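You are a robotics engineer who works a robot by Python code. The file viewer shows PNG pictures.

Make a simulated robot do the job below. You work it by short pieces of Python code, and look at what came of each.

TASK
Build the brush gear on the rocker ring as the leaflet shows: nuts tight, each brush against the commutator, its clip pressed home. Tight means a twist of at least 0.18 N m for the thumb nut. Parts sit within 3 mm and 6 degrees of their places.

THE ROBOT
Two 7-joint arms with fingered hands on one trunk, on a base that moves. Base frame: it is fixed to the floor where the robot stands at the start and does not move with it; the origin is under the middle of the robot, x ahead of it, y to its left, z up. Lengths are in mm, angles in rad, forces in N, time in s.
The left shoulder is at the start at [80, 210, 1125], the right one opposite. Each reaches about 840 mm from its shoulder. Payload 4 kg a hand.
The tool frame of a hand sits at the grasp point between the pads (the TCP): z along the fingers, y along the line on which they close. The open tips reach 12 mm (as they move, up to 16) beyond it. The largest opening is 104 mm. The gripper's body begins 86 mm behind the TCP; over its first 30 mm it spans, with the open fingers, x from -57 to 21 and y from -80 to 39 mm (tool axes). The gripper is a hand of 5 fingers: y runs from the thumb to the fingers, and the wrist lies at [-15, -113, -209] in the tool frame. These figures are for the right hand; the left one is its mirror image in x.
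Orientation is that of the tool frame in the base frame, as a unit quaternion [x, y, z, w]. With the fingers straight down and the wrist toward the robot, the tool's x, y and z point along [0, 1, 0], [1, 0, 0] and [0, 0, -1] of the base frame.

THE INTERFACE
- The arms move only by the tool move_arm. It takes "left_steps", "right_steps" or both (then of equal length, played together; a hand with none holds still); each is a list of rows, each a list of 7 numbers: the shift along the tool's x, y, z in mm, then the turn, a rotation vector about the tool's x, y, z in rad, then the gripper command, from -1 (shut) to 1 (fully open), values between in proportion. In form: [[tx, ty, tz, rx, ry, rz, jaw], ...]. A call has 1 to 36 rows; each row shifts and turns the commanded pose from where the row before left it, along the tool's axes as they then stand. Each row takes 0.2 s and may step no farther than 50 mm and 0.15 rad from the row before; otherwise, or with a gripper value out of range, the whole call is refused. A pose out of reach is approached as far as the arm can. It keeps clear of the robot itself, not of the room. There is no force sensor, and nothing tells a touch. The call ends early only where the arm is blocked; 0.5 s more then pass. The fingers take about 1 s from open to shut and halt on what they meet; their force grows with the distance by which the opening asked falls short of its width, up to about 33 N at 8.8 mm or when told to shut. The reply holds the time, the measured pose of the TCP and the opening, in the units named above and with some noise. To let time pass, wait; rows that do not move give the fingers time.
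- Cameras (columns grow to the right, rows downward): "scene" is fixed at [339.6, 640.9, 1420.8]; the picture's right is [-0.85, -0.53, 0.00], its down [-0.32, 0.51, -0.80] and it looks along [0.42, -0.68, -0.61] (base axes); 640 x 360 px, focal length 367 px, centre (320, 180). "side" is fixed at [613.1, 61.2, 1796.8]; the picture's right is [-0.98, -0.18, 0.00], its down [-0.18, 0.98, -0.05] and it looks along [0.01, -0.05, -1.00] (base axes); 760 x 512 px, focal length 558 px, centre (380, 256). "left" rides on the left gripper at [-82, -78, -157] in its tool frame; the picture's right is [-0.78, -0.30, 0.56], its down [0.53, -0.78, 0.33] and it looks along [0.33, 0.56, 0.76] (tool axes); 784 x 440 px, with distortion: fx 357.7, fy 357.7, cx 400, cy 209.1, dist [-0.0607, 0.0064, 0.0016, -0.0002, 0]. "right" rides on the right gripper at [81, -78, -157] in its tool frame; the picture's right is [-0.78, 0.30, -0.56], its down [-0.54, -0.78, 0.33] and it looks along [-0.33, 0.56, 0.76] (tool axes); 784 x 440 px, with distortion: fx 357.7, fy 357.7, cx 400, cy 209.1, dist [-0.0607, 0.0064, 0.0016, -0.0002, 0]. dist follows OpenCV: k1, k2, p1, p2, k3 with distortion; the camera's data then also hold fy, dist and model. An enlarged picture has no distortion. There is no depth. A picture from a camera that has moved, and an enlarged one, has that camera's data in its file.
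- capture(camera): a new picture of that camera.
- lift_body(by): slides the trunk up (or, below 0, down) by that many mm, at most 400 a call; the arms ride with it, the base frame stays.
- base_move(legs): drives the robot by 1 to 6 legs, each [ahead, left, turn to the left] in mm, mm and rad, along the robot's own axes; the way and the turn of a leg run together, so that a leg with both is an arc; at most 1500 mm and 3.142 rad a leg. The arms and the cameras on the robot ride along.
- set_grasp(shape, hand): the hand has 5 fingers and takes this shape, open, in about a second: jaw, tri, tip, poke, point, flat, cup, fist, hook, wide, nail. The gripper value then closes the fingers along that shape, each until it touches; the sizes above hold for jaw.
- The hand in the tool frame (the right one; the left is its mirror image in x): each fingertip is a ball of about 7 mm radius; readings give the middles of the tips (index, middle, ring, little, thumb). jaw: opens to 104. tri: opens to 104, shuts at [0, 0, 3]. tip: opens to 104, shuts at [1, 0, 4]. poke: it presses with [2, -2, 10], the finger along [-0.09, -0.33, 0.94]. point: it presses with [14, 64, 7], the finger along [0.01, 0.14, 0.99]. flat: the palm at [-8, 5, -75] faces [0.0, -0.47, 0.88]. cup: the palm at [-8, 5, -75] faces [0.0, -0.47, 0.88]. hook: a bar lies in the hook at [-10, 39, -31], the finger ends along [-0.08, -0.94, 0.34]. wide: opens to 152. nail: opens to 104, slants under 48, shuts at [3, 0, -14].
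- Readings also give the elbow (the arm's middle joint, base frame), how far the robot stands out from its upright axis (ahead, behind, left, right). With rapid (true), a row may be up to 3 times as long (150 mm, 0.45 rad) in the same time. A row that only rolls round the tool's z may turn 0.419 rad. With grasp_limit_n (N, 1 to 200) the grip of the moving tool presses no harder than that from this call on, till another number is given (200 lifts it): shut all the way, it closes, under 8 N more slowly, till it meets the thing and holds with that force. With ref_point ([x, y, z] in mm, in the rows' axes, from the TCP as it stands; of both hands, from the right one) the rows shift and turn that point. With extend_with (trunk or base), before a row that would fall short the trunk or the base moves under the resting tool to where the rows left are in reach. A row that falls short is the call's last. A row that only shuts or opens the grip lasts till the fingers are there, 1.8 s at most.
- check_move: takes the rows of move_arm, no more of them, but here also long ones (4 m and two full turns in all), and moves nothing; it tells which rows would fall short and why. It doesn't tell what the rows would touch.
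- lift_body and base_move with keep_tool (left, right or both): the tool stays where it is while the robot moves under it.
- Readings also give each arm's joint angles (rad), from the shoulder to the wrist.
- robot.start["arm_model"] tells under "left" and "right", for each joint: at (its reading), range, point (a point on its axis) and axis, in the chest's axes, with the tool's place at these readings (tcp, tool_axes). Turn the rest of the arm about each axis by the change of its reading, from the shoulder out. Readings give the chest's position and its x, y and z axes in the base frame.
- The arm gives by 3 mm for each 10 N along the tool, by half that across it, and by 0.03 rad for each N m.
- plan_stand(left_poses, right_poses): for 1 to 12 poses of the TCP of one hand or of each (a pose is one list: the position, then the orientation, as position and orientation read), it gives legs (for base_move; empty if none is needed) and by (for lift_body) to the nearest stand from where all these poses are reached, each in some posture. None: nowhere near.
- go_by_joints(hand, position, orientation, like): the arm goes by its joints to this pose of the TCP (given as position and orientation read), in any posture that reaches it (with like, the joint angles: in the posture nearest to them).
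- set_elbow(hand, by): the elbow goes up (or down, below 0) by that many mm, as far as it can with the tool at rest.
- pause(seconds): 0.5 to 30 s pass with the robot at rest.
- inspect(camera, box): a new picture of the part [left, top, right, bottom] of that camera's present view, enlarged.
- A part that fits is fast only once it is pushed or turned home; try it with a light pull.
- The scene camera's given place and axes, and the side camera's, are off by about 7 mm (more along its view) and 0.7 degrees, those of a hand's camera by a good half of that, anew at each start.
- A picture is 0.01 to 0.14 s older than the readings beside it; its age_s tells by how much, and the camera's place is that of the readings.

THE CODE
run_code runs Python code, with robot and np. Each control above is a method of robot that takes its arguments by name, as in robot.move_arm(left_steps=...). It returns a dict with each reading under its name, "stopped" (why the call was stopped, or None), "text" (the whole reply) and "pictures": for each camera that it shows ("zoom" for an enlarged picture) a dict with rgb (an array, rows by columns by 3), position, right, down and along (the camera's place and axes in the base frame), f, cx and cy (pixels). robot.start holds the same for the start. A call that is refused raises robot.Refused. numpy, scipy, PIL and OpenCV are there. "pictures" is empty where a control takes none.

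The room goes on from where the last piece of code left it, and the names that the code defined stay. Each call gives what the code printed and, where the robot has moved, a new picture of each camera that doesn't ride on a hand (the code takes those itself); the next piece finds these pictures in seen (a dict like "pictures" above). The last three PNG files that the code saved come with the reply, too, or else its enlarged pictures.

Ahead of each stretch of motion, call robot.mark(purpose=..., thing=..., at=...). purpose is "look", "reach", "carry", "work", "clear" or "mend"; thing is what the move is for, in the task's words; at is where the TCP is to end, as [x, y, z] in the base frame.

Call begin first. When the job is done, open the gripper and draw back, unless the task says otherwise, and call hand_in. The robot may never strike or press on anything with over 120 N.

Request:
begin()

```text
The code runs in /workdir/runs/start0.
t: 0.0
left_position: [528.2, 269.6, 1072.3]
left_orientation: [0.707, 0.707, 0.0, -0.001]
left_width: 103.6
left_shape: jaw
left_fingertips: [[-5.1, 57.9, 3.0], [10.8, 58.6, 3.6], [27.3, 60.9, 0.2], [43.0, 56.6, -18.8], [0.8, -59.5, 2.1]]
left_joint angles: [0.635, 1.278, -0.518, 1.667, 0.756, -2.014, 0.342]
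left_elbow: [301.1, 384.5, 1020.6]
right_position: [457.1, -90.9, 1071.0]
right_orientation: [0.707, 0.707, -0.001, -0.001]
right_width: 103.5
right_shape: jaw
right_fingertips: [[5.9, 58.0, 2.2], [-10.7, 58.9, 3.6], [-28.8, 59.5, 0.8], [-42.9, 56.8, -18.4], [0.3, -59.2, 1.8]]
right_joint angles: [-0.944, 1.311, 0.614, 1.883, -1.066, -2.014, -0.459]
right_elbow: [237.5, 28.3, 1032.5]
trunk travel left (down, up): [-500.0, 340.0]
robot x, y, heading: [-0.0, 1.7, 0.001]
stands out: [604.0, 270.0, 459.0, 299.0]
chest position: [2.7, 0.4, 1126.0]
chest axes: [[1.0, 0.0, -0.0027], [0.0, 1.0, -0.0012], [0.0027, 0.0012, 1.0]]
at 0 s; pictures: scene, side
```

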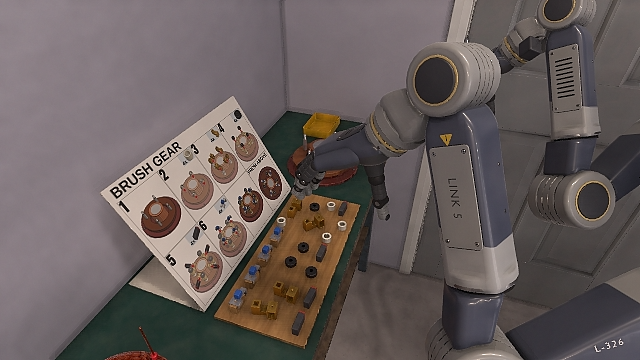

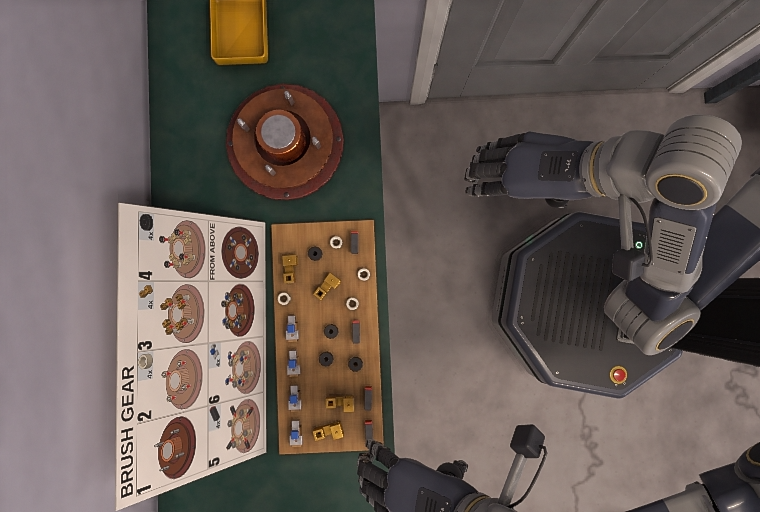

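```python
import numpy as np, cv2
from PIL import Image
def save(img,name): Image.fromarray(img).save(name)
print(robot.start.keys())
for k in ['scene','side']:
    p=robot.start['pictures'][k]
    print(k,{a:b for a,b in p.items() if a!='rgb'})
r=robot.inspect(camera='side',box=[110,195,280,355]); z=r['pictures']['zoom']; print(z['rgb'].shape); save(np.rot90(z['rgb'],-1).copy(),'a.png')
r=robot.inspect(camera='side',box=[110,345,280,512]); z=r['pictures']['zoom']; save(np.rot90(z['rgb'],-1).copy(),'b.png')
r=robot.inspect(camera='scene',box=[90,90,300,320]); z=r['pictures']['zoom']; save(z['rgb'],'c.png')
print(r['text'])
print(robot.start['arm_model'])
```

```text
dict_keys(['stopped', 'text', 't', 'left_position', 'left_orientation', 'left_width', 'left_shape', 'left_fingertips', 'left_joint angles', 'left_elbow', 'right_position', 'right_orientation', 'right_width', 'right_shape', 'right_fingertips', 'right_joint angles', 'right_elbow', 'trunk travel left (down, up)', 'robot x, y, heading', 'stands out', 'chest position', 'chest axes', 'pictures', 'arm_model'])
scene {'position': array([ 339.6,  640.9, 1420.8]), 'right': array([-0.8478, -0.5303,  0.    ]), 'down': array([-0.3209,  0.5131, -0.7961]), 'along': array([ 0.4221, -0.675 , -0.6052]), 'f': 366.8, 'cx': 320.0, 'cy': 180.0, 'age_s': 0.103}
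side {'position': array([ 613.1,   61.2, 1796.8]), 'right': array([-0.9838, -0.1793,  0.    ]), 'down': array([-0.179 ,  0.9824, -0.0523]), 'along': array([ 0.0094, -0.0515, -0.9986]), 'f': 558.2, 'cx': 380.0, 'cy': 256.0, 'age_s': 0.073}
(512, 760, 3)
1.57 times; it has an f, cx and cy of its own
{'left': {'at': [0.63513, 1.27793, -0.51801, 1.66679, 0.75573, -2.01481, 0.34208], 'range': [[-1.8675, 1.8675], [-1.15192, 2.16421], [-2.56563, 2.56563], [0.03491, 2.56563], [-2.86234, 2.86234], [-2.00713, 2.00713], [-3.00197, 3.00197]], 'point': [[76.8, 208.5, 70.6], [77.0, 208.6, 0.6], [146.4, 259.8, -25.2], [298.6, 384.1, -101.9], [322.3, 344.1, -15.6], [407.4, 282.0, 159.1], [449.8, 282.1, 103.4]], 'axis': [[-0.0027, -0.0012, 1.0], [0.5932, -0.805, 0.0006], [-0.7715, -0.5683, 0.2859], [0.4015, -0.7836, -0.474], [-0.4172, 0.3043, -0.8564], [-0.267, -0.9418, -0.2045], [-0.6052, -0.0013, 0.7961]], 'slides': [False, False, False, False, False, False, False], 'tcp': [521.8, 267.4, -49.6], 'tool_axes': [[0.0, 1.0, 0.0016], [1.0, 0.0, 0.0043], [0.0043, 0.0016, -1.0]]}, 'right': {'at': [-0.94352, 1.31022, 0.61488, 1.88304, -1.06552, -2.01394, -0.45867], 'range': [[-1.8675, 1.8675], [-1.15192, 2.16421], [-2.56563, 2.56563], [0.03491, 2.56563], [-2.86234, 2.86234], [-2.00713, 2.00713], [-3.00197, 3.00197]], 'point': [[76.8, -211.5, 70.0], [77.0, -211.4, 0.0], [128.1, -141.0, -22.9], [235.6, 26.8, -92.3], [258.2, -25.6, -12.6], [336.8, -107.5, 156.9], [379.1, -107.4, 101.2]], 'axis': [[0.0027, 0.0012, -1.0], [0.8096, -0.587, 0.0014], [0.5679, 0.7826, -0.2551], [0.5756, -0.5991, -0.5565], [0.3854, -0.4015, 0.8308], [-0.3525, -0.8962, -0.2695], [0.6051, 0.0014, -0.7961]], 'slides': [False, False, False, False, False, False, False], 'tcp': [451.1, -92.2, -51.8], 'tool_axes': [[0.0, 1.0,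 0.0018], [1.0, 0.0, 0.0041], [0.0041, 0.0018, -1.0]]}}
at 0 s; pictures: a.png, b.png, c.png
```

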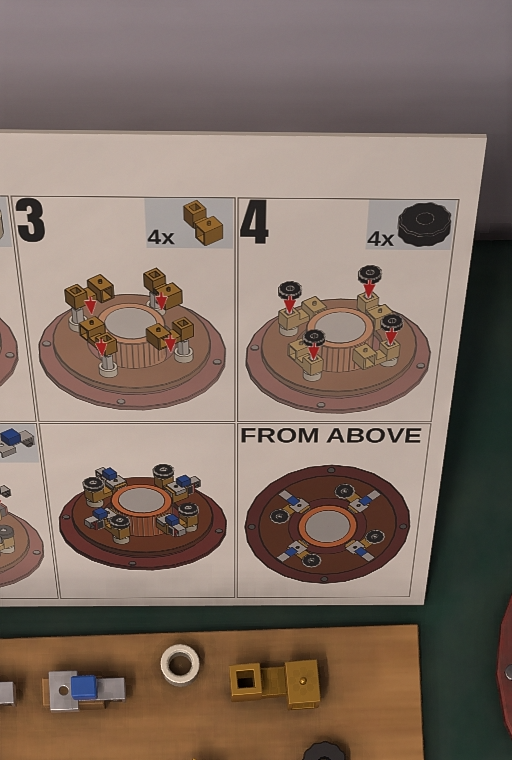

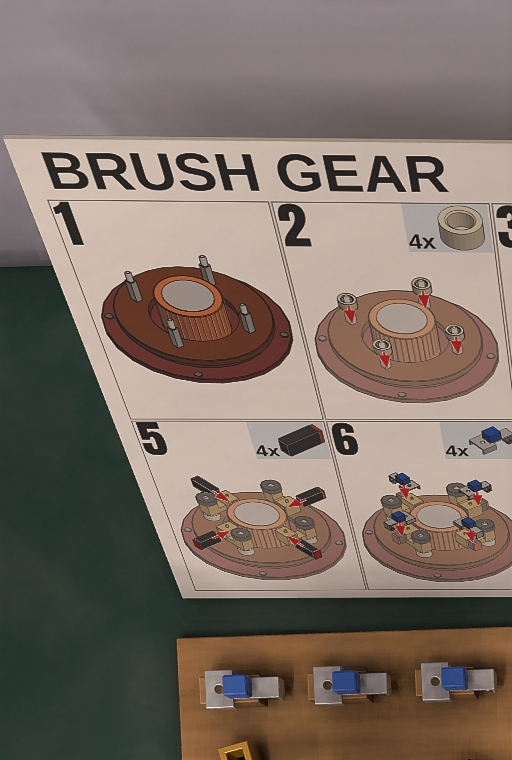

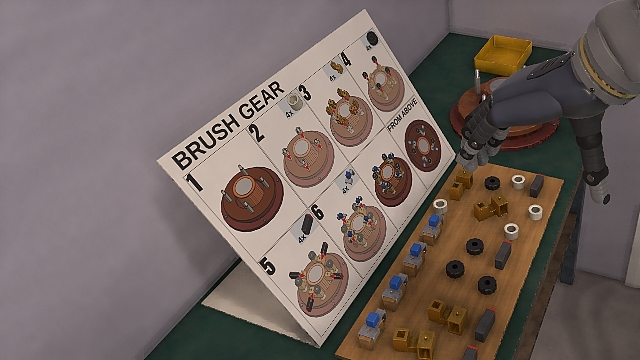

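```python
def zoom(cam,box,name=None,rot=0):
    r=robot.inspect(camera=cam,box=box); z=r['pictures']['zoom']
    if name: save(np.rot90(z['rgb'],rot).copy(),name)
    return z
def zc(cam,cx,cy,w,name=None,rot=0):
    W,H={'side':(760,512),'scene':(640,360),'left':(784,440),'right':(784,440)}[cam]
    h=w*H/W
    x0=min(max(cx-w/2,0),W-w); y0=min(max(cy-h/2,0),H-h)
    return zoom(cam,[float(x0),float(y0),float(x0+w),float(y0+h)],name,rot)
def panel(cx,cy,w=115):
    z=zc('side',cx,cy,w); return np.rot90(z['rgb'],-1).copy()
a=np.hstack([panel(175,315),panel(178,245)]); save(a,'a.png')
a=np.hstack([panel(238,428),panel(238,368)]); save(a,'b.png')
a=np.hstack([panel(238,310,90),panel(238,252,90)]); save(a,'c.png')
```

```text
at 0 s; pictures: a.png, b.png, c.png
```

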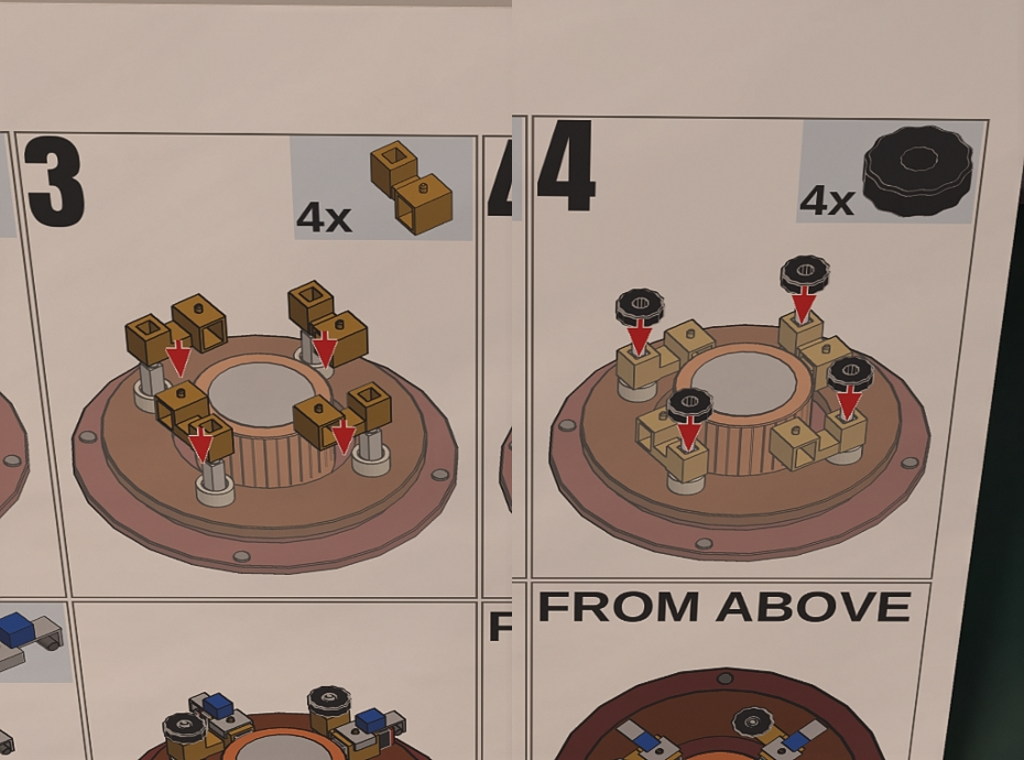

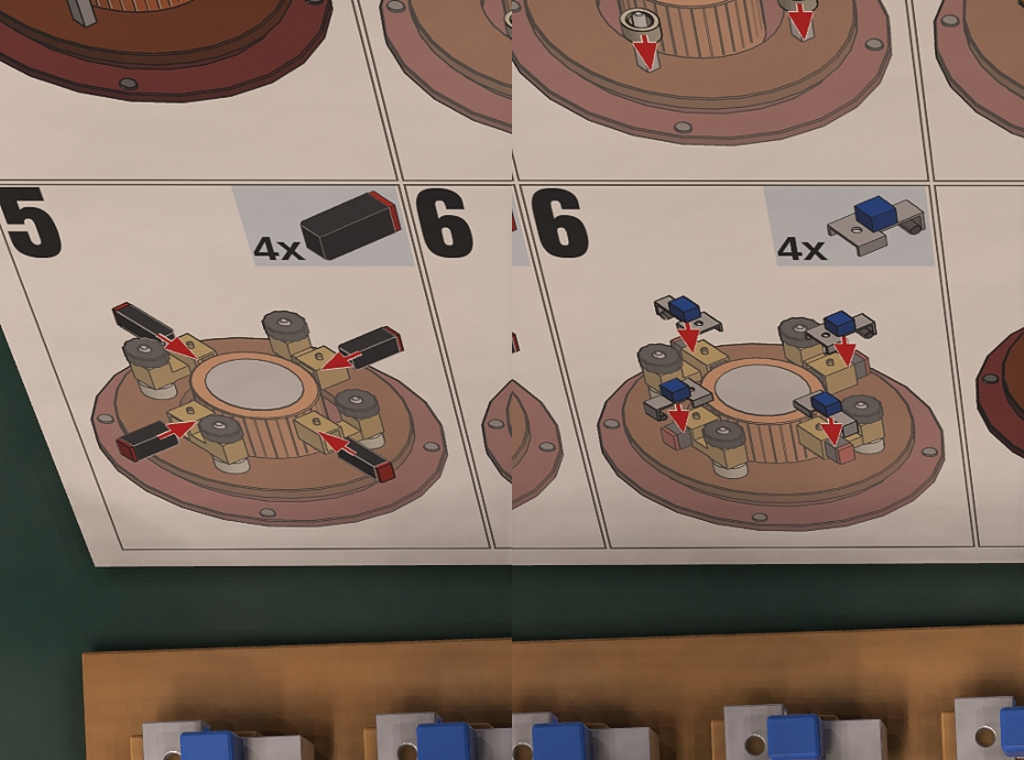

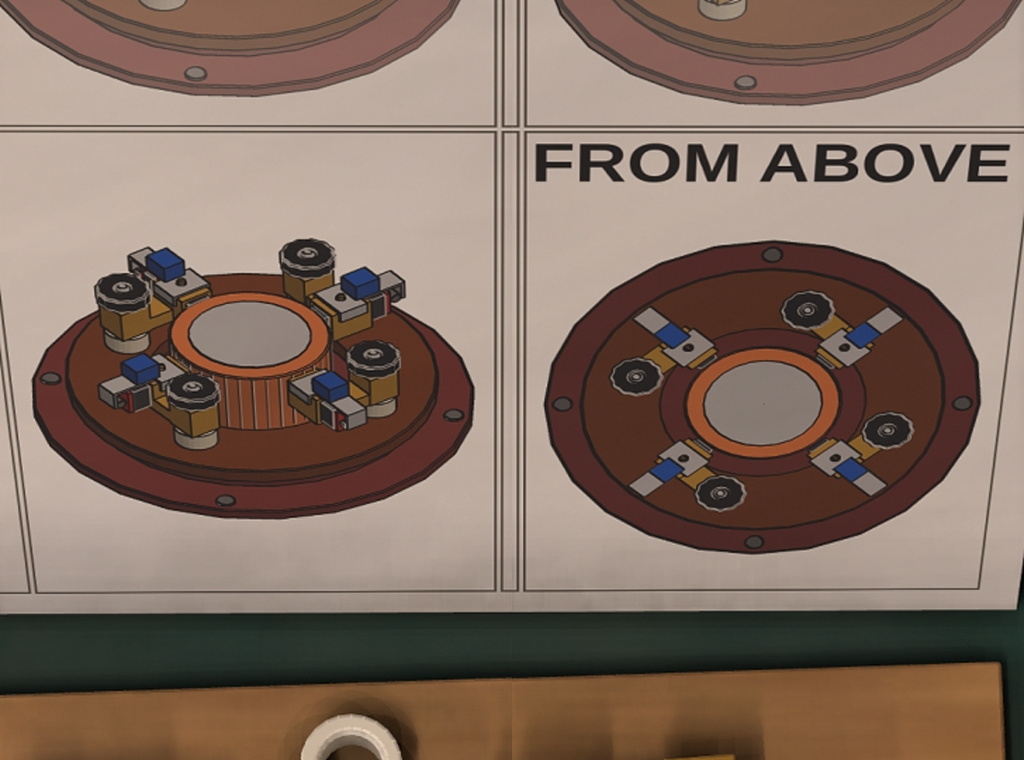

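```python
z1=zc('side',285,142,190,'a.png')
z2=zc('side',323,275,150,'b.png')
z3=zc('side',330,398,170,'c.png')
```

```text
at 0 s; pictures: a.png, b.png, c.png
```

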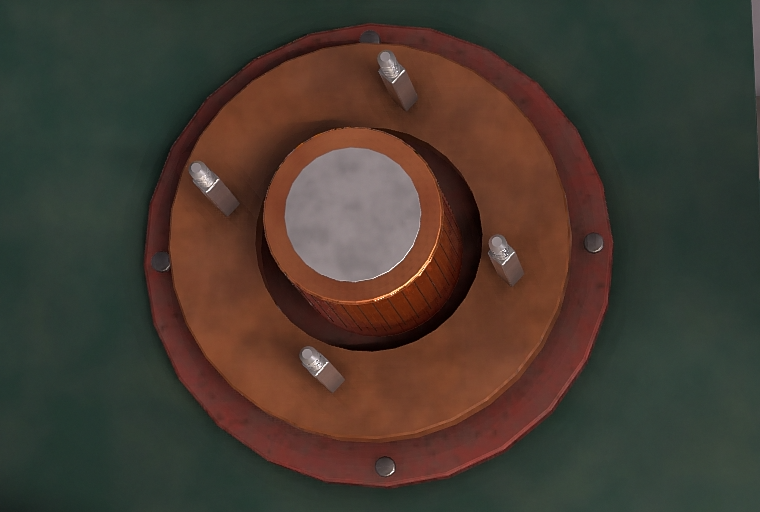

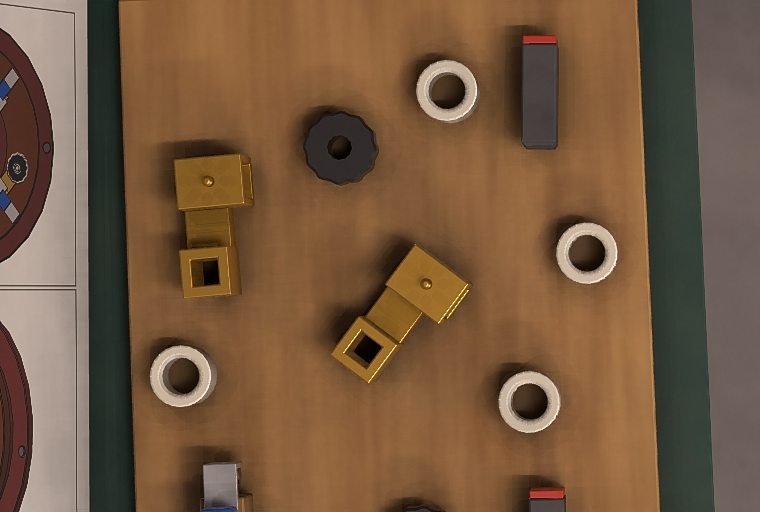

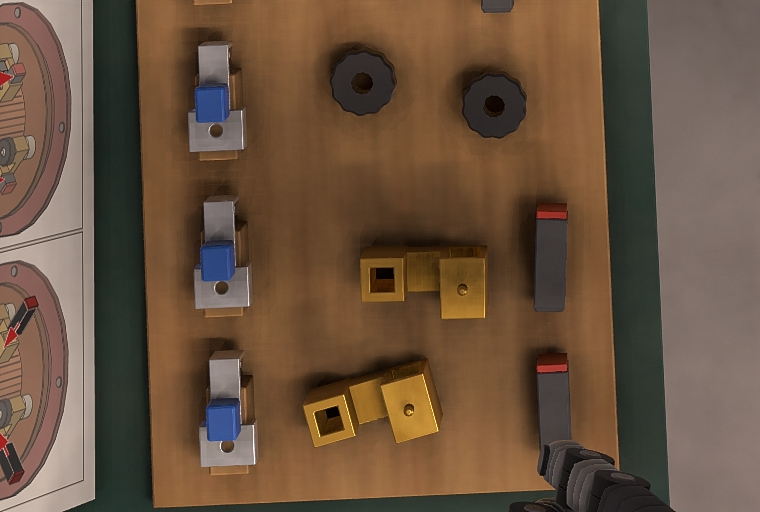

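```python
zc('scene',310,230,130,'a.png')
zc('scene',270,295,140,'b.png')
l=robot.capture(camera='left')['pictures']['left']; r=robot.capture(camera='right')['pictures']['right']
save(np.vstack([l['rgb'],r['rgb']]),'c.png')
print({a:b for a,b in l.items() if a!='rgb'})
print({a:b for a,b in r.items() if a!='rgb'})
```

```text
{'position': array([ 447.9,  188.6, 1229.9]), 'right': array([-0.296 , -0.7762, -0.5567]), 'down': array([-0.7766,  0.5349, -0.3328]), 'along': array([ 0.5561,  0.3338, -0.7611]), 'f': 357.7, 'cx': 400.0, 'cy': 209.1, 'fy': 357.7, 'dist': array([-0.0607,  0.0064,  0.0016, -0.0002,  0.    ]), 'model': 'radial', 'age_s': 0.03}
{'position': array([ 380. ,   -8.2, 1228.1]), 'right': array([ 0.2974, -0.7751,  0.5575]), 'down': array([-0.7764, -0.5361, -0.3312]), 'along': array([ 0.5557, -0.3342, -0.7613]), 'f': 357.7, 'cx': 400.0, 'cy': 209.1, 'fy': 357.7, 'dist': array([-0.0607,  0.0064,  0.0016, -0.0002,  0.    ]), 'model': 'radial', 'age_s': 0.025}
at 0 s; pictures: a.png, b.png, c.png
```

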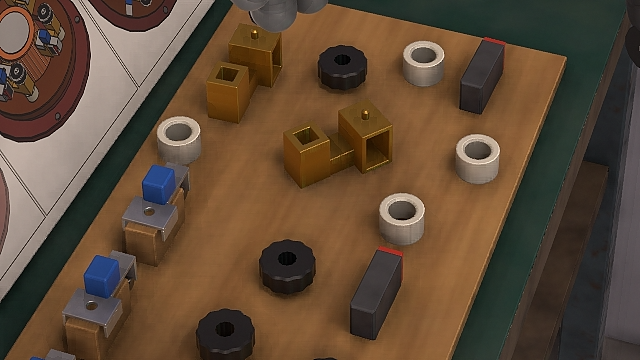

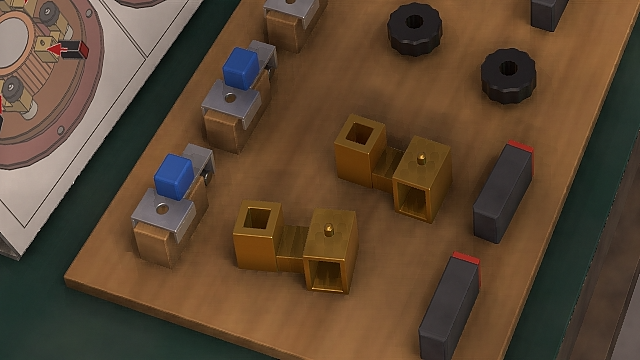

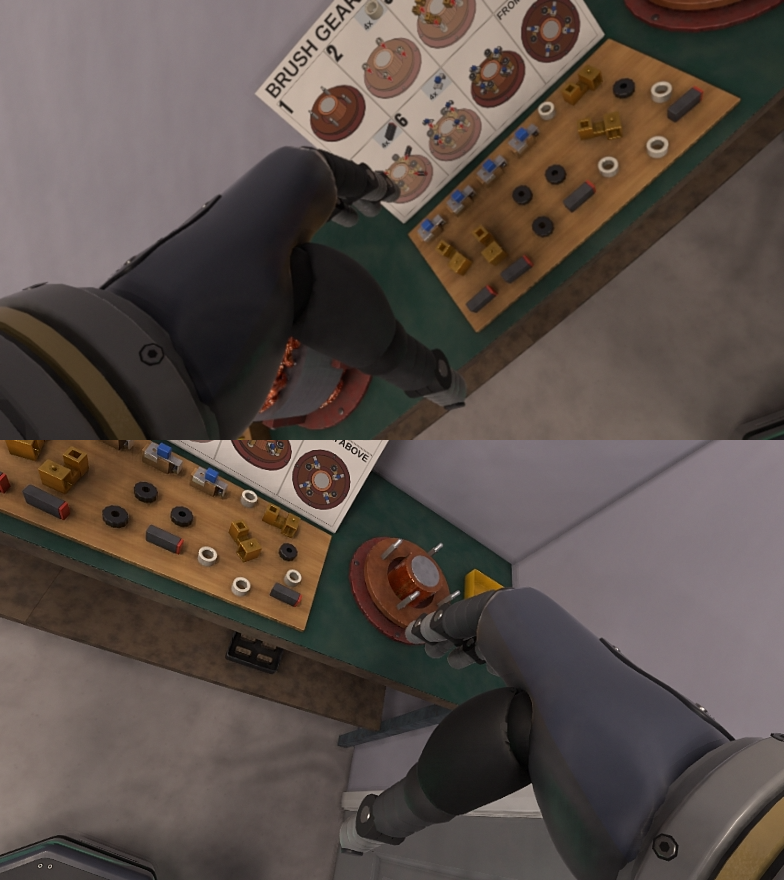

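```python
Z={}
Z['r_ring']=zc('right',412,148,200,'a.png')
Z['r_b1']=zc('right',235,108,240,'b.png')
Z['l_b1']=zc('left',625,128,240,'c.png')
for k in Z: print(k,{a:b for a,b in Z[k].items() if a!='rgb'})
print({a:b for a,b in z1.items() if a!='rgb'})
```

```text
r_ring {'position': array([ 380. ,   -8.2, 1228.1]), 'right': array([ 0.2974, -0.7751,  0.5575]), 'down': array([-0.7764, -0.5361, -0.3312]), 'along': array([ 0.5557, -0.3342, -0.7613]), 'f': 1384.6, 'cx': 344.3, 'cy': 461.5, 'age_s': 0.025}
r_b1 {'position': array([ 380. ,   -8.2, 1228.1]), 'right': array([ 0.2974, -0.7751,  0.5575]), 'down': array([-0.7764, -0.5361, -0.3312]), 'along': array([ 0.5557, -0.3342, -0.7613]), 'f': 1095.5, 'cx': 921.8, 'cy': 546.8, 'age_s': 0.025}
l_b1 {'position': array([ 447.9,  188.6, 1229.9]), 'right': array([-0.296 , -0.7762, -0.5567]), 'down': array([-0.7766,  0.5349, -0.3328]), 'along': array([ 0.5561,  0.3338, -0.7611]), 'f': 1058.4, 'cx': -312.6, 'cy': 479.2, 'age_s': 0.03}
{'position': array([ 613.1,   61.2, 1796.8]), 'right': array([-0.9838, -0.1793,  0.    ]), 'down': array([-0.179 ,  0.9824, -0.0523]), 'along': array([ 0.0094, -0.0515, -0.9986]), 'f': 2232.6, 'cx': 760.0, 'cy': 712.0, 'age_s': 0.073}
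at 0 s; pictures: a.png, b.png, c.png
```

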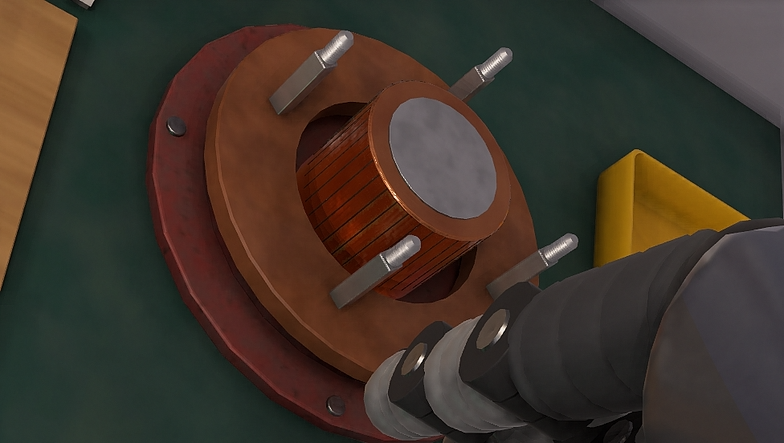

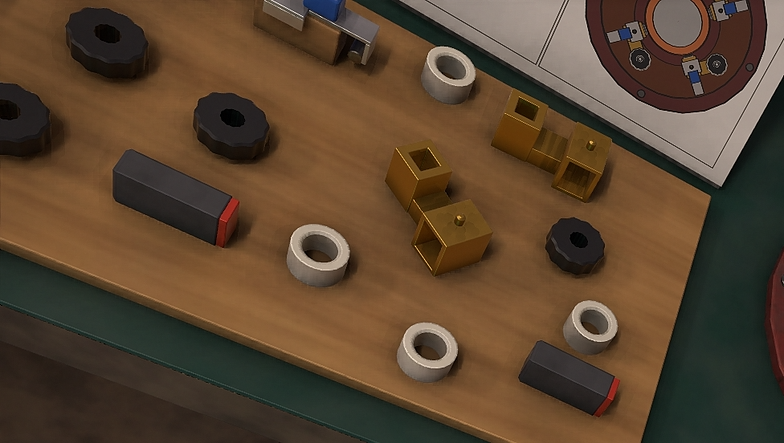

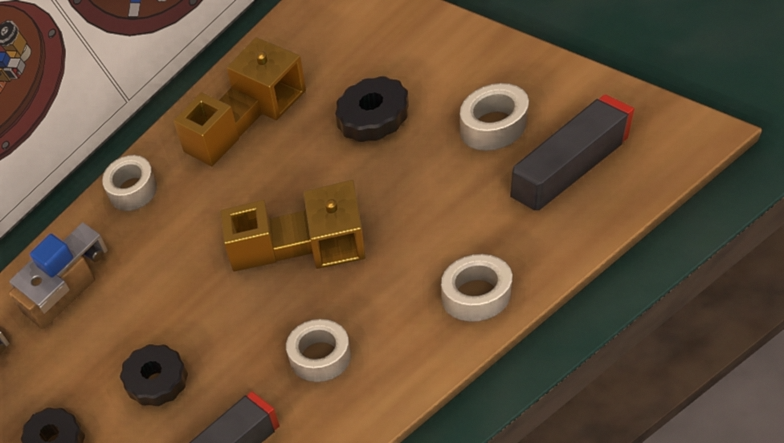

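```python
from scipy.spatial.transform import Rotation as Rot
from scipy.optimize import least_squares
Z['s_ring']=z1; Z['s_b1']=z2; Z['s_b2']=z3
Z['c_b1']=zc('scene',310,230,130); Z['c_b2']=zc('scene',270,295,140)
def ray(c,u,v):
    d=np.array(c['along'])+np.array(c['right'])*(u-c['cx'])/c['f']+np.array(c['down'])*(v-c['cy'])/c['f']
    return np.array(c['position'],float),d/np.linalg.norm(d)
def tri(obs):
    A=np.zeros((3,3));b=np.zeros(3);rs=[]
    for c,u,v in obs:
        o,d=ray(c,u,v);M=np.eye(3)-np.outer(d,d);A+=M;b+=M@o;rs.append((o,M))
    p=np.linalg.solve(A,b)
    return p,[round(float(np.linalg.norm(M@(p-o))),1) for o,M in rs]
def onz(c,u,v,z):
    o,d=ray(c,u,v);return o+d*(z-o[2])/d[2]
def proj(c,P):
    P=np.atleast_2d(P)-np.array(c['position'])
    x=P@np.array(c['right']);y=P@np.array(c['down']);z=P@np.array(c['along'])
    x=x/z;y=y/z
    if 'dist' in c and c['dist'] is not None:
        k1,k2,p1,p2,k3=c['dist'];r2=x*x+y*y;s=1+k1*r2+k2*r2*r2
        x,y=x*s+2*p1*x*y+p2*(r2+2*x*x),y*s+p1*(r2+2*y*y)+2*p2*x*y
    return np.stack([c['cx']+c['f']*x,c['cy']+c['f']*y],1)
OBS={
'slA':[('s_b1',446,90),('c_b1',423.5,53),('r_b1',591.5,320),('l_b1',495,104)],
'slB':[('s_b1',587,252),('c_b1',478,149.5),('r_b1',429,344.5),('l_b1',477,278)],
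'slC':[('s_b1',529,401),('c_b1',402,208.5),('r_b1',319,247),('l_b1',317.5,342)],
'slD':[('s_b1',180,376),('c_b1',178,130.5),('r_b1',449.5,66),('l_b1',127,175)],
'pinA':[('s_b1',208,181),('c_b1',254.5,33),('r_b1',591.5,143),('l_b1',261.5,56)],
'pinB':[('s_b1',426,283),('c_b1',365.5,113),('r_b1',460,217),('l_b1',331.5,203)],
'sqA':[('s_b1',204,272),('c_b1',227,73.5),('r_b1',527.5,108),('l_b1',203,112.5)],
'sqB':[('s_b1',364,349),('c_b1',306.5,135),('r_b1',424.5,159),('l_b1',245,220)],
'nutA':[('s_b1',339,147),('c_b1',342.5,60),('r_b1',579,239),('l_b1',371.5,101)],
'st1':[('s_ring',307,353),('r_ring',346,38)],
'st2':[('s_ring',197,168),('r_ring',505,54)],
'st3':[('s_ring',386,58),('r_ring',571,240)],
'st4':[('s_ring',496,241),('r_ring',413,243)],
'b1':[('s_ring',385,466),('r_ring',176,126)],
'b2':[('s_ring',594,242),('r_ring',336,405)],
}
for k,o in OBS.items():
    p,e=tri([(Z[a],u,v) for a,u,v in o]);print(k,p.round(1),e)
```

```text
slA [706.5  -2.  777.3] [0.3, 0.4, 1.6, 1.7]
slB [646.1  46.5 776.5] [0.4, 0.4, 2.2, 1.5]
slC [656.9 102.8 776.9] [0.5, 0.2, 2.0, 1.5]
slD [782.5 116.4 776.5] [0.9, 1.2, 2.1, 2.3]
pinA [783.5  45.7 791.5] [1.1, 0.9, 2.9, 2.2]
pinB [700.1  67.6 791.9] [0.7, 0.4, 2.7, 1.8]
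sqA [779.1  77.5 788.5] [1.1, 0.9, 3.1, 2.7]
sqB [717.9  94.5 788.7] [0.9, 0.6, 2.6, 2.0]
nutA [741.4  24.9 776.4] [0.8, 0.4, 3.1, 2.5]
st1 [ 841.8 -106.6  844.3] [1.2, 1.2]
st2 [ 903.7 -177.3  844.8] [1.3, 1.3]
st3 [ 832.1 -239.5  845.3] [1.5, 1.5]
st4 [ 770.6 -169.3  844. ] [1.3, 1.3]
b1 [814.5 -74.4 768.2] [1.3, 1.3]
b2 [ 738.  -195.   769.1] [1.2, 1.2]
at 0 s; pictures: 021_zoom.png, 022_zoom.png
```

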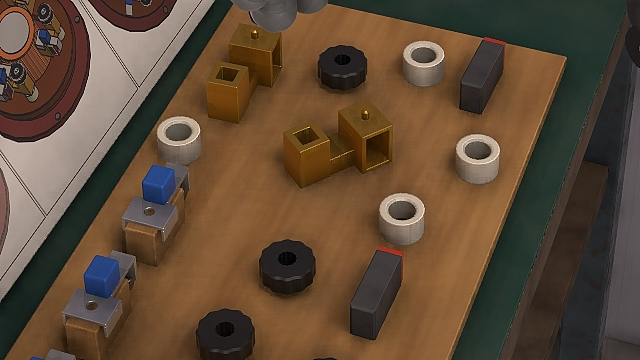

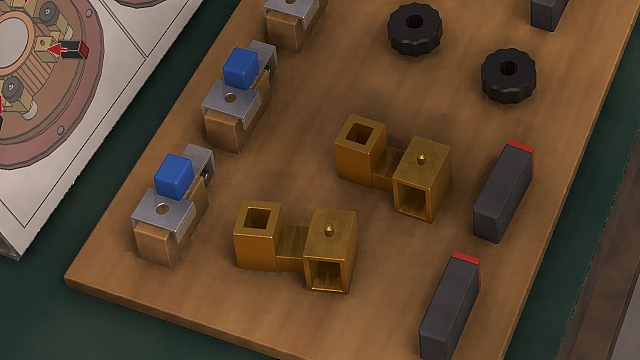

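```python
import time
AM=robot.start['arm_model']
def fk(hand,q,full=False):
    m=AM[hand];R=np.eye(3);t=np.zeros(3);pts=[];axs=[]
    for i in range(7):
        a=np.array(m['axis'][i]);a=a/np.linalg.norm(a);p=np.array(m['point'][i])
        pts.append(R@p+t);axs.append(R@a)
        Ri=Rot.from_rotvec(a*(q[i]-m['at'][i])).as_matrix()
        t=R@(p-Ri@p)+t;R=R@Ri
    P=R@np.array(m['tcp'])+t;T=R@np.array(m['tool_axes']).T
    return (P,T,np.array(pts),np.array(axs)) if full else (P,T)
def Rdown(psi):
    c,s=np.cos(np.radians(psi)),np.sin(np.radians(psi))
    y=np.array([c,s,0]);z=np.array([0,0,-1.]);return np.stack([np.cross(y,z),y,z],1)
print(Rdown(0))
P,T,pts,axs=fk('right',AM['right']['at'],True)
print(np.linalg.norm(np.diff(pts,axis=0),axis=1), T.T@(pts[-1]-P),T.T@(pts[-2]-P),T.T@axs[-1])
rr=robot.capture(camera='right'); print(rr.keys()); print(rr['text'])
def pose(p,psi): return list(map(float,p))+list(map(float,Rot.from_matrix(Rdown(psi)).as_quat()))
ps=[pose([837,-173,830],a) for a in (-122,-32,57,147)]+[pose([620,290,775],8),pose([750,310,790],8),pose([700,0,775],0)]
print(robot.plan_stand(right_poses=ps)['text'])
ps=[pose([837,-173,830],a) for a in (-32,57,147)]+[pose([620,290,775],8),pose([750,310,790],8),pose([700,0,775],0)]
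print(robot.plan_stand(right_poses=ps)['text'])
```

```text
[[-0.  1.  0.]
 [ 1.  0.  0.]
 [ 0.  0. -1.]]
[ 70.00035714  89.95432174 211.02002275  98.02351759 203.99955882
  69.94133256] [ -14.9246   -71.3727  -153.32256] [ -14.92434 -113.44433 -209.19617] [-3.29812668e-05  6.01859108e-01  7.98614105e-01]
dict_keys(['stopped', 'text', 'taken', 'pictures'])
taken
legs: [[450.0, 75.0, 0.0]]
by: 0.0
legs: [[450.0, 75.0, 0.0]]
by: 0.0
at 0 s; pictures: scene, side
```

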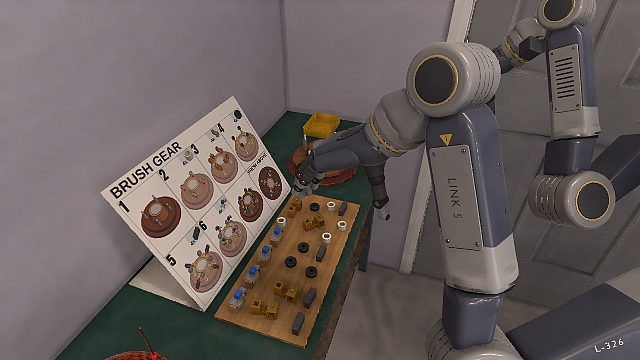

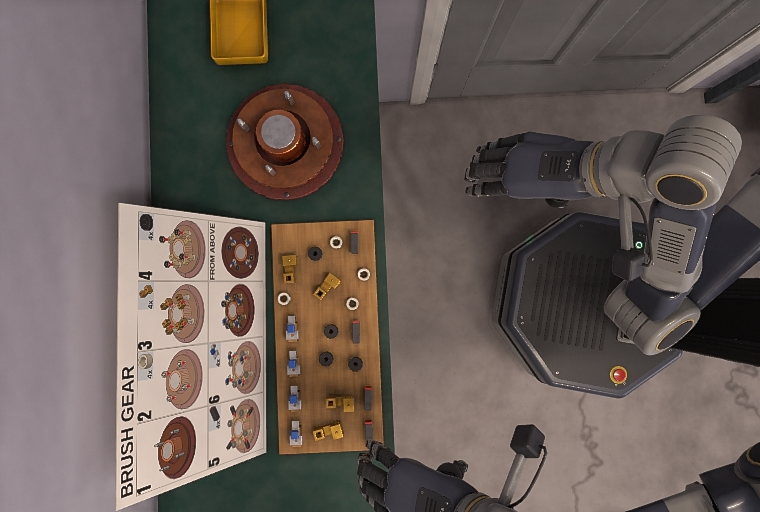

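```python
Z['r_under']=zc('right',230,230,460,'a.png')
Z['l_under']=zc('left',580,260,400,'b.png')
Z['c_under']=zc('scene',360,260,340,'c.png')
S0=robot.start['pictures']['side']
for uv in [(375,0),(381,200),(395,450),(148,0),(150,200)]: print(uv,onz(S0,*uv,750).round())
for uv in [(500,310),(512,250),(578,213),(535,380)]: print(uv,onz(S0,*uv,150).round(),onz(S0,*uv,300).round())
```

```text
(375, 0) [ 721. -476.  750.]
(381, 200) [640. -97. 750.]
(395, 450) [532. 355. 750.]
(148, 0) [1151. -398.  750.]
(150, 200) [1069.  -19.  750.]
(500, 310) [253.  69. 150.] [286.  69. 300.]
(512, 250) [ 248. -111.  150.] [281. -95. 300.]
(578, 213) [  74. -255.  150.] [ 123. -226.  300.]
(535, 380) [118. 252. 150.] [163. 234. 300.]
at 0 s; pictures: a.png, b.png, c.png
```

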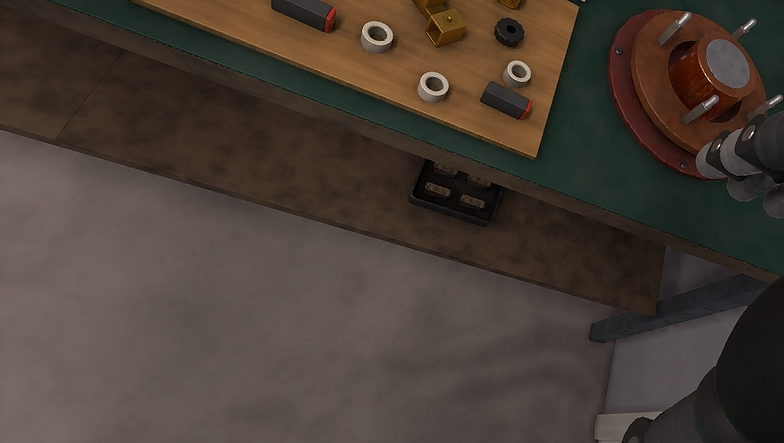

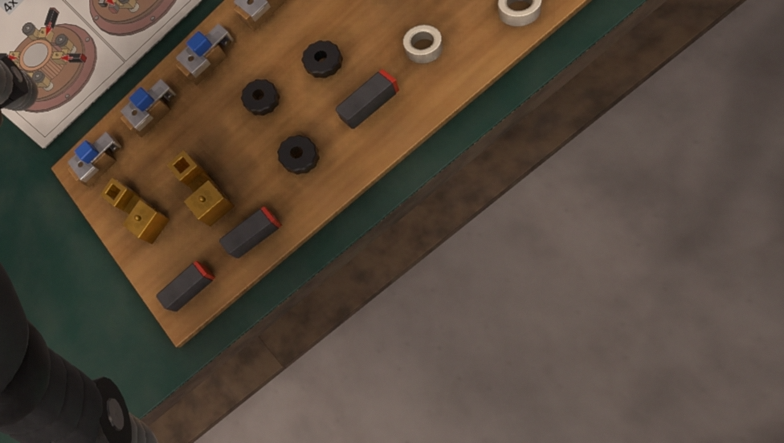

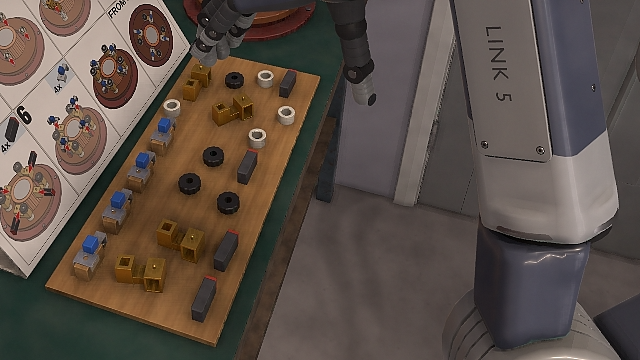

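```python
print(tri([(Z['r_under'],57,137),(Z['l_under'],283,368)]))
p,_=tri([(Z['r_under'],57,137),(Z['l_under'],283,368)])
print(onz(Z['r_under'],655,312,p[2]),onz(Z['r_under'],592,338,0))
RNG=np.array(AM['right']['range'])
def ik(hand,P,R,q0,it=80):
    q=np.array(q0,float)
    for i in range(it):
        p,T,pts,axs=fk(hand,q,True)
        e=np.r_[(P-p)/300,Rot.from_matrix(R@T.T).as_rotvec()]
        if np.abs(e).max()<1e-3: return q,True
        J=np.vstack([np.cross(axs,p-pts).T/300,axs.T])
        free=np.ones(7,bool)
        for _ in range(2):
            Jf=J*free
            dq=Jf.T@np.linalg.solve(Jf@Jf.T+1e-3*np.eye(6),e)
            bad=((q+dq<RNG[:,0])&(q<=RNG[:,0]+1e-6))|((q+dq>RNG[:,1])&(q>=RNG[:,1]-1e-6))
            if not bad.any():break
            free&=~bad
        dq*=min(1,0.4/np.abs(dq).max())
        q=np.clip(q+dq,RNG[:,0],RNG[:,1])
    return q,False
def tochest(P,R,b):
    Rb=Rot.from_euler('z',b[2],degrees=True).as_matrix()
    return Rb.T@(np.array(P,float)-[b[0],b[1],b[3]]),Rb.T@R
def yawrange(hand,P,b,q0=None):
    q,ok=ik(hand,*tochest(P,Rdown(b[2]+(20 if hand=='right' else -20)),b),AM[hand]['at'] if q0 is None else q0,200)
    if not ok: return None
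    out=[]
    for s in (-1,1):
        qq=q.copy();a=b[2]+(20 if hand=='right' else -20)
        while abs(a)<300:
            q2,ok=ik(hand,*tochest(P,Rdown(a+5*s),b),qq,25)
            if not ok:break
            qq=q2;a+=5*s
        out.append(a)
    return out
t0=time.time()
for b in [(300,-100,12,1126),(300,-100,12,1226),(300,0,12,1126),(320,-200,12,1126),(300,-100,12,1326)]:
    print(b,[yawrange('right',P,b) for P in [(877,-110,805),(900,-213,805),(797,-236,805),(774,-133,805),(670,-5,772),(600,290,772),(740,310,790)]])
print(time.time()-t0)
```

```text
(array([578.54633552, 393.14274208, 292.90572316]), [3.2, 3.2])
[ 775.40814642 -448.28344906  292.90572316] [ 766.90838841 -458.24957802    0.        ]
(300, -100, 12, 1126) [[-128, 157], [-148, 152], [-198, 222], [-178, 237], [-153, 262], [-3, 132], [27, 82]]
(300, -100, 12, 1226) [[-103, 132], [-123, 127], [-188, 212], [-173, 227], [-143, 247], [17, 117], None]
(300, 0, 12, 1126) [[-168, 172], [-163, 147], [-213, 122], [-203, 227], [-183, 267], [-58, 182], [-28, 127]]
(320, -200, 12, 1126) [[-93, 147], [-128, 152], [-178, 232], [-153, 237], [-123, 247], None, None]
(300, -100, 12, 1326) [[-78, 107], [-93, 97], [-168, 62], [-153, 202], [-118, 202], None, None]
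6.543555021286011
at 0 s; pictures: none, as the robot has not moved
```

```python
C0=robot.start['pictures']['scene']
LF=[tri([(S0,118,203),(C0,233,96)]),tri([(S0,116,509),(C0,100,191)]),tri([(S0,267,455),(C0,205,311)]),tri([(S0,265,222),(Z['r_b1'],722,187)])]
for p,e in LF: print(p.round(),e)
def Q(q): return Rot.from_quat(q).as_matrix()
LAST=robot.start
CMD={h:(np.array(robot.start[h+'_position'],float),Q(robot.start[h+'_orientation'])) for h in('left','right')}
def rows_from(P0,R0,poses):
    rows=[];P,R=P0,R0
    for P1,R1,j in poses:
        rows.append([float(a) for a in np.r_[R.T@(np.array(P1)-P),Rot.from_matrix(R.T@R1).as_rotvec(),j]]);P,R=np.array(P1,float),R1
    return rows
def line(P0,R0,P1,R1,j0,j1,n=None,step=42,rstep=0.135):
    rv=Rot.from_matrix(R0.T@R1).as_rotvec();P1=np.array(P1,float)
    if n is None: n=int(max(1,np.ceil(np.linalg.norm(P1-P0)/step),np.ceil(np.linalg.norm(rv)/rstep)))
    return [(P0+(P1-P0)*s,R0@Rot.from_rotvec(rv*s).as_matrix(),j0+(j1-j0)*s) for s in np.arange(1,n+1)/n]
P0,R0=CMD['left']
for tgt in [(200,400,760),(180,380,700)]:
    ps=line(P0,R0,tgt,R0,1,1)
    r=robot.check_move(left_steps=rows_from(P0,R0,ps));print(r['text'])
```

```text
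[ 994.   14. 1023.] [0.6, 0.6]
[ 913.  425. 1026.] [3.7, 3.7]
[760. 401. 767.] [0.9, 0.9]
[844. -17. 765.] [1.3, 1.3]
every row is in reach
left fingertips at the last pose, as now bent (base frame): [[257.0, 393.0, 756.0], [258.0, 410.0, 755.0], [259.0, 427.0, 759.0], [256.0, 442.0, 778.0], [140.0, 399.0, 757.0]]
every row is in reach
left fingertips at the last pose, as now bent (base frame): [[237.0, 373.0, 697.0], [238.0, 390.0, 696.0], [239.0, 407.0, 700.0], [236.0, 422.0, 719.0], [120.0, 379.0, 698.0]]
at 0 s; pictures: scene, side
```

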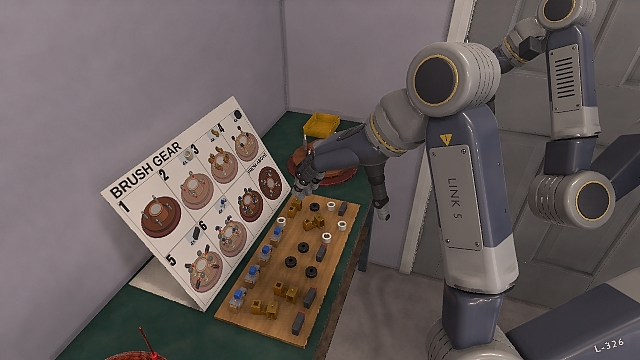

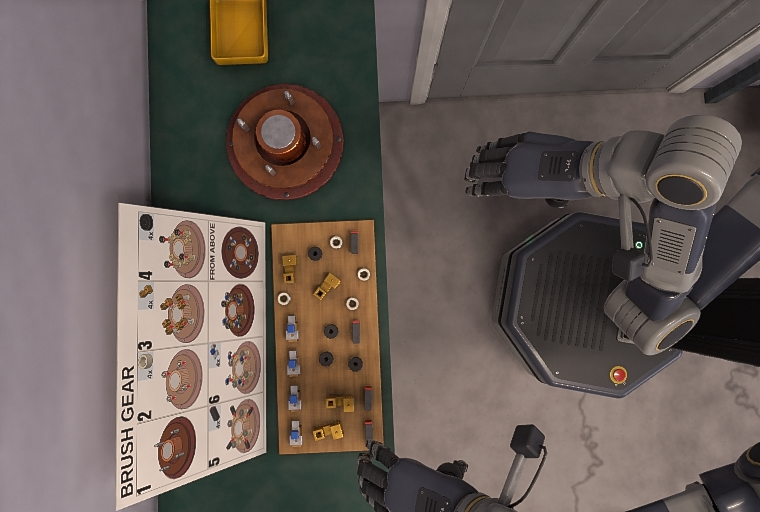

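```python
Z['r_b2']=zc('right',90,55,180); Z['l_b2']=zc('left',490,240,200); Z['s_b3']=zc('side',323,335,150)
def do(hand,poses,**kw):
    global LAST
    P0,R0=CMD[hand]
    rows=rows_from(P0,R0,poses)
    r=robot.move_arm(**{hand+'_steps':rows},**kw);LAST=r
    CMD[hand]=(np.array(poses[-1][0],float),poses[-1][1])
    if r['stopped']: print('STOPPED',r['stopped'])
    return r
P0,R0=CMD['left']
tgt=(150,430,750)
ps=line(P0,R0,tgt,R0,1,1)
print(robot.check_move(left_steps=rows_from(P0,R0,ps))['text'])
robot.mark(purpose='clear',thing='idle left hand, away from the leaflet',at=list(tgt))
r=do('left',ps);print(r['text']);print(r['pictures'].keys())
```

```text
every row is in reach
left fingertips at the last pose, as now bent (base frame): [[206.0, 423.0, 746.0], [207.0, 440.0, 745.0], [208.0, 457.0, 749.0], [205.0, 472.0, 768.0], [89.0, 429.0, 747.0]]
t: 3.7
left_position: [147.2, 430.3, 751.1]
left_orientation: [0.707, 0.707, -0.001, 0.0]
left_width: 103.6
left_shape: jaw
left_fingertips: [[-5.1, 57.9, 3.0], [10.8, 58.6, 3.6], [27.3, 60.9, 0.2], [43.0, 56.6, -18.8], [0.8, -59.5, 2.1]]
left_joint angles: [1.616, -0.031, 0.15, 1.998, 0.71, -2.0, -1.471]
left_elbow: [84.4, 180.8, 825.9]
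right_position: [457.2, -90.8, 1070.8]
right_orientation: [0.707, 0.707, -0.001, 0.0]
right_width: 103.5
right_shape: jaw
right_fingertips: [[5.9, 58.0, 2.2], [-10.7, 58.9, 3.6], [-28.8, 59.5, 0.8], [-42.9, 56.8, -18.4], [0.3, -59.2, 1.8]]
right_joint angles: [-0.942, 1.309, 0.618, 1.878, -1.063, -2.011, -0.456]
right_elbow: [237.5, 28.3, 1032.5]
left joints allow a turn about the tool's z of: [0.0, -2.618]
trunk travel left (down, up): [-500.0, 340.0]
robot x, y, heading: [-0.0, 1.7, 0.001]
stands out: [533.0, 270.0, 493.0, 299.0]
chest position: [1.9, 0.9, 1125.0]
chest axes: [[1.0, 0.0, -0.0015], [0.0, 1.0, -0.0011], [0.0015, 0.0011, 1.0]]
dict_keys([])
at 4 s; pictures: scene, side, 033_zoom.png, 034_zoom.png, 035_zoom.png
```

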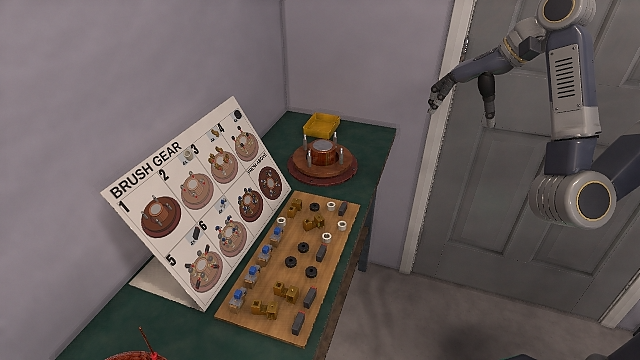

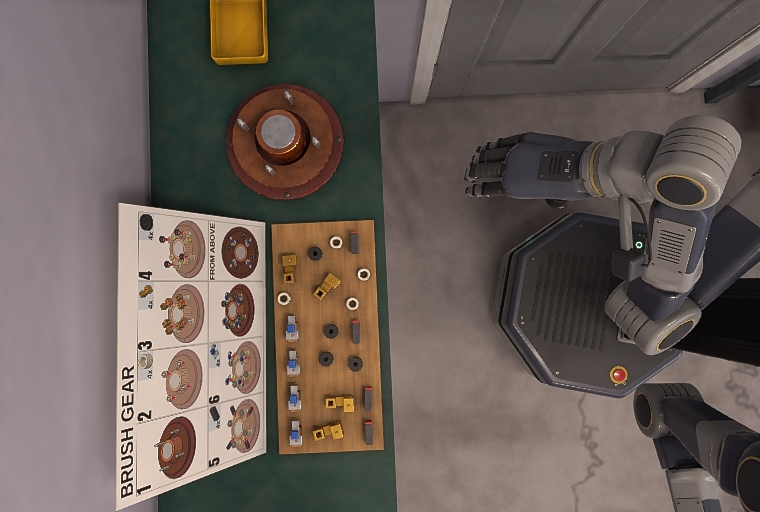

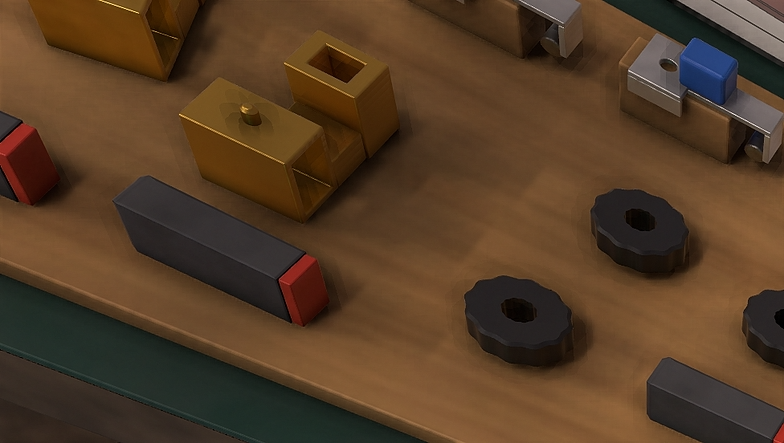

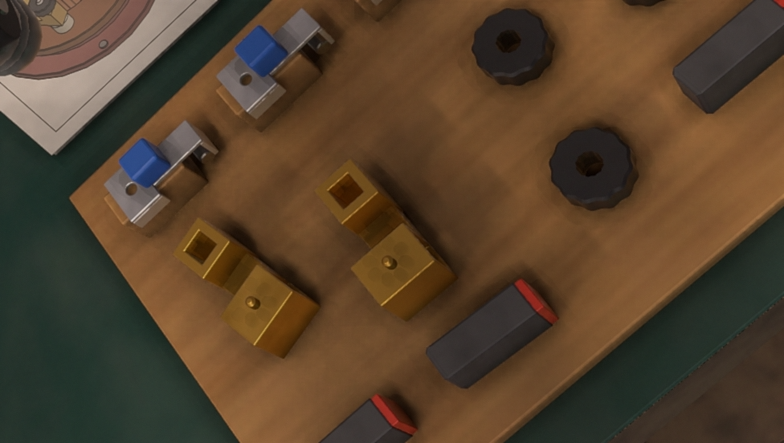

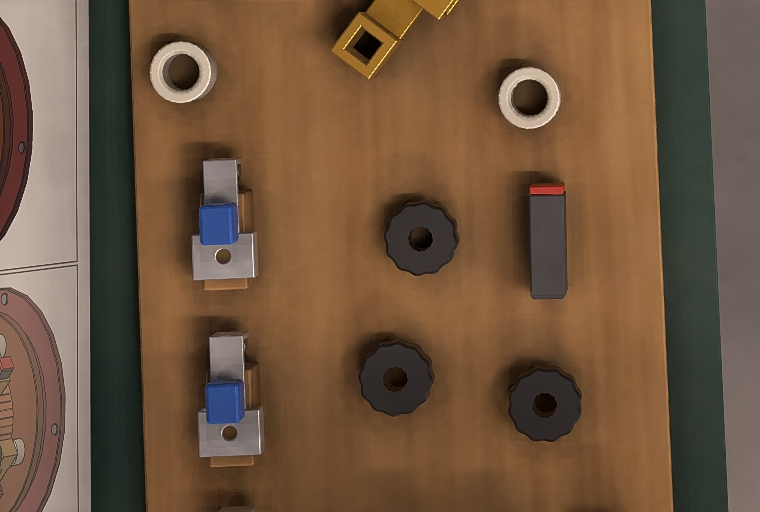

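```python
TS=[zc('side',cx,cy,126.7) for cx,cy in [(323,260),(325,320),(327,375),(330,425),(283,120),(283,160)]]
TC=[zc('scene',cx,cy,106.7) for cx,cy in [(320,220),(295,255),(275,290),(265,320),(322,158)]]
save(TC[-1]['rgb'],'a.png')
robot.mark(purpose='reach',thing='insulating sleeves on the parts board',at=[786,16,1071])
r=robot.base_move(legs=[[315,-22,0.21]]);print(r['text'])
r=robot.set_grasp(shape='tip',hand='right');print(r['text']);LAST=r
c=robot.capture(camera='right')['pictures']['right'];save(c['rgb'],'b.png')
```

```text
t: 6.4
left_position: [375.0, 463.1, 751.0]
left_orientation: [0.631, 0.776, -0.002, -0.001]
left_width: 103.6
left_shape: jaw
left_fingertips: [[-5.1, 57.9, 3.0], [10.8, 58.6, 3.6], [27.3, 60.9, 0.2], [43.0, 56.6, -18.8], [0.8, -59.5, 2.1]]
left_joint angles: [1.614, -0.031, 0.15, 1.998, 0.71, -1.997, -1.47]
left_elbow: [364.7, 203.3, 826.3]
right_position: [785.4, 18.2, 1069.8]
right_orientation: [0.631, 0.776, -0.002, 0.0]
right_width: 103.5
right_shape: jaw
right_fingertips: [[5.9, 58.0, 2.2], [-10.7, 58.9, 3.6], [-28.8, 59.5, 0.8], [-42.9, 56.8, -18.4], [0.3, -59.2, 1.8]]
right_joint angles: [-0.941, 1.309, 0.618, 1.876, -1.063, -2.011, -0.456]
right_elbow: [544.4, 87.3, 1033.5]
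trunk travel left (down, up): [-500.0, 340.0]
robot x, y, heading: [315.7, 10.6, 0.207]
stands out: [534.0, 270.0, 493.0, 299.0]
chest position: [320.8, 12.2, 1125.5]
chest axes: [[0.9787, 0.2052, -0.0022], [-0.2052, 0.9787, -0.0011], [0.0019, 0.0015, 1.0]]
t: 7.3
left_position: [374.1, 462.4, 751.3]
left_orientation: [0.631, 0.776, -0.001, 0.0]
left_width: 103.6
left_shape: jaw
left_fingertips: [[-5.1, 57.9, 3.0], [10.8, 58.6, 3.6], [27.3, 60.9, 0.2], [43.0, 56.6, -18.8], [0.8, -59.5, 2.1]]
left_joint angles: [1.614, -0.031, 0.15, 1.998, 0.71, -1.998, -1.471]
left_elbow: [364.7, 203.3, 826.3]
right_position: [784.8, 17.8, 1070.9]
right_orientation: [0.631, 0.776, -0.001, 0.0]
right_width: 97.8
right_shape: tip
right_fingertips: [[0.0, 58.5, 1.4], [-8.4, -3.2, -42.9], [-25.5, -7.2, -52.6], [-36.5, -9.6, -54.2], [0.3, -59.2, 1.8]]
right_joint angles: [-0.942, 1.309, 0.616, 1.878, -1.063, -2.011, -0.456]
right_elbow: [544.4, 87.3, 1033.5]
trunk travel left (down, up): [-500.0, 340.0]
robot x, y, heading: [315.8, 10.7, 0.207]
stands out: [524.0, 270.0, 493.0, 299.0]
chest position: [320.4, 12.2, 1124.6]
chest axes: [[0.9787, 0.2052, -0.0014], [-0.2052, 0.9787, -0.0011], [0.0012, 0.0014, 1.0]]
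at 7 s; pictures: scene, side, a.png, b.png
```

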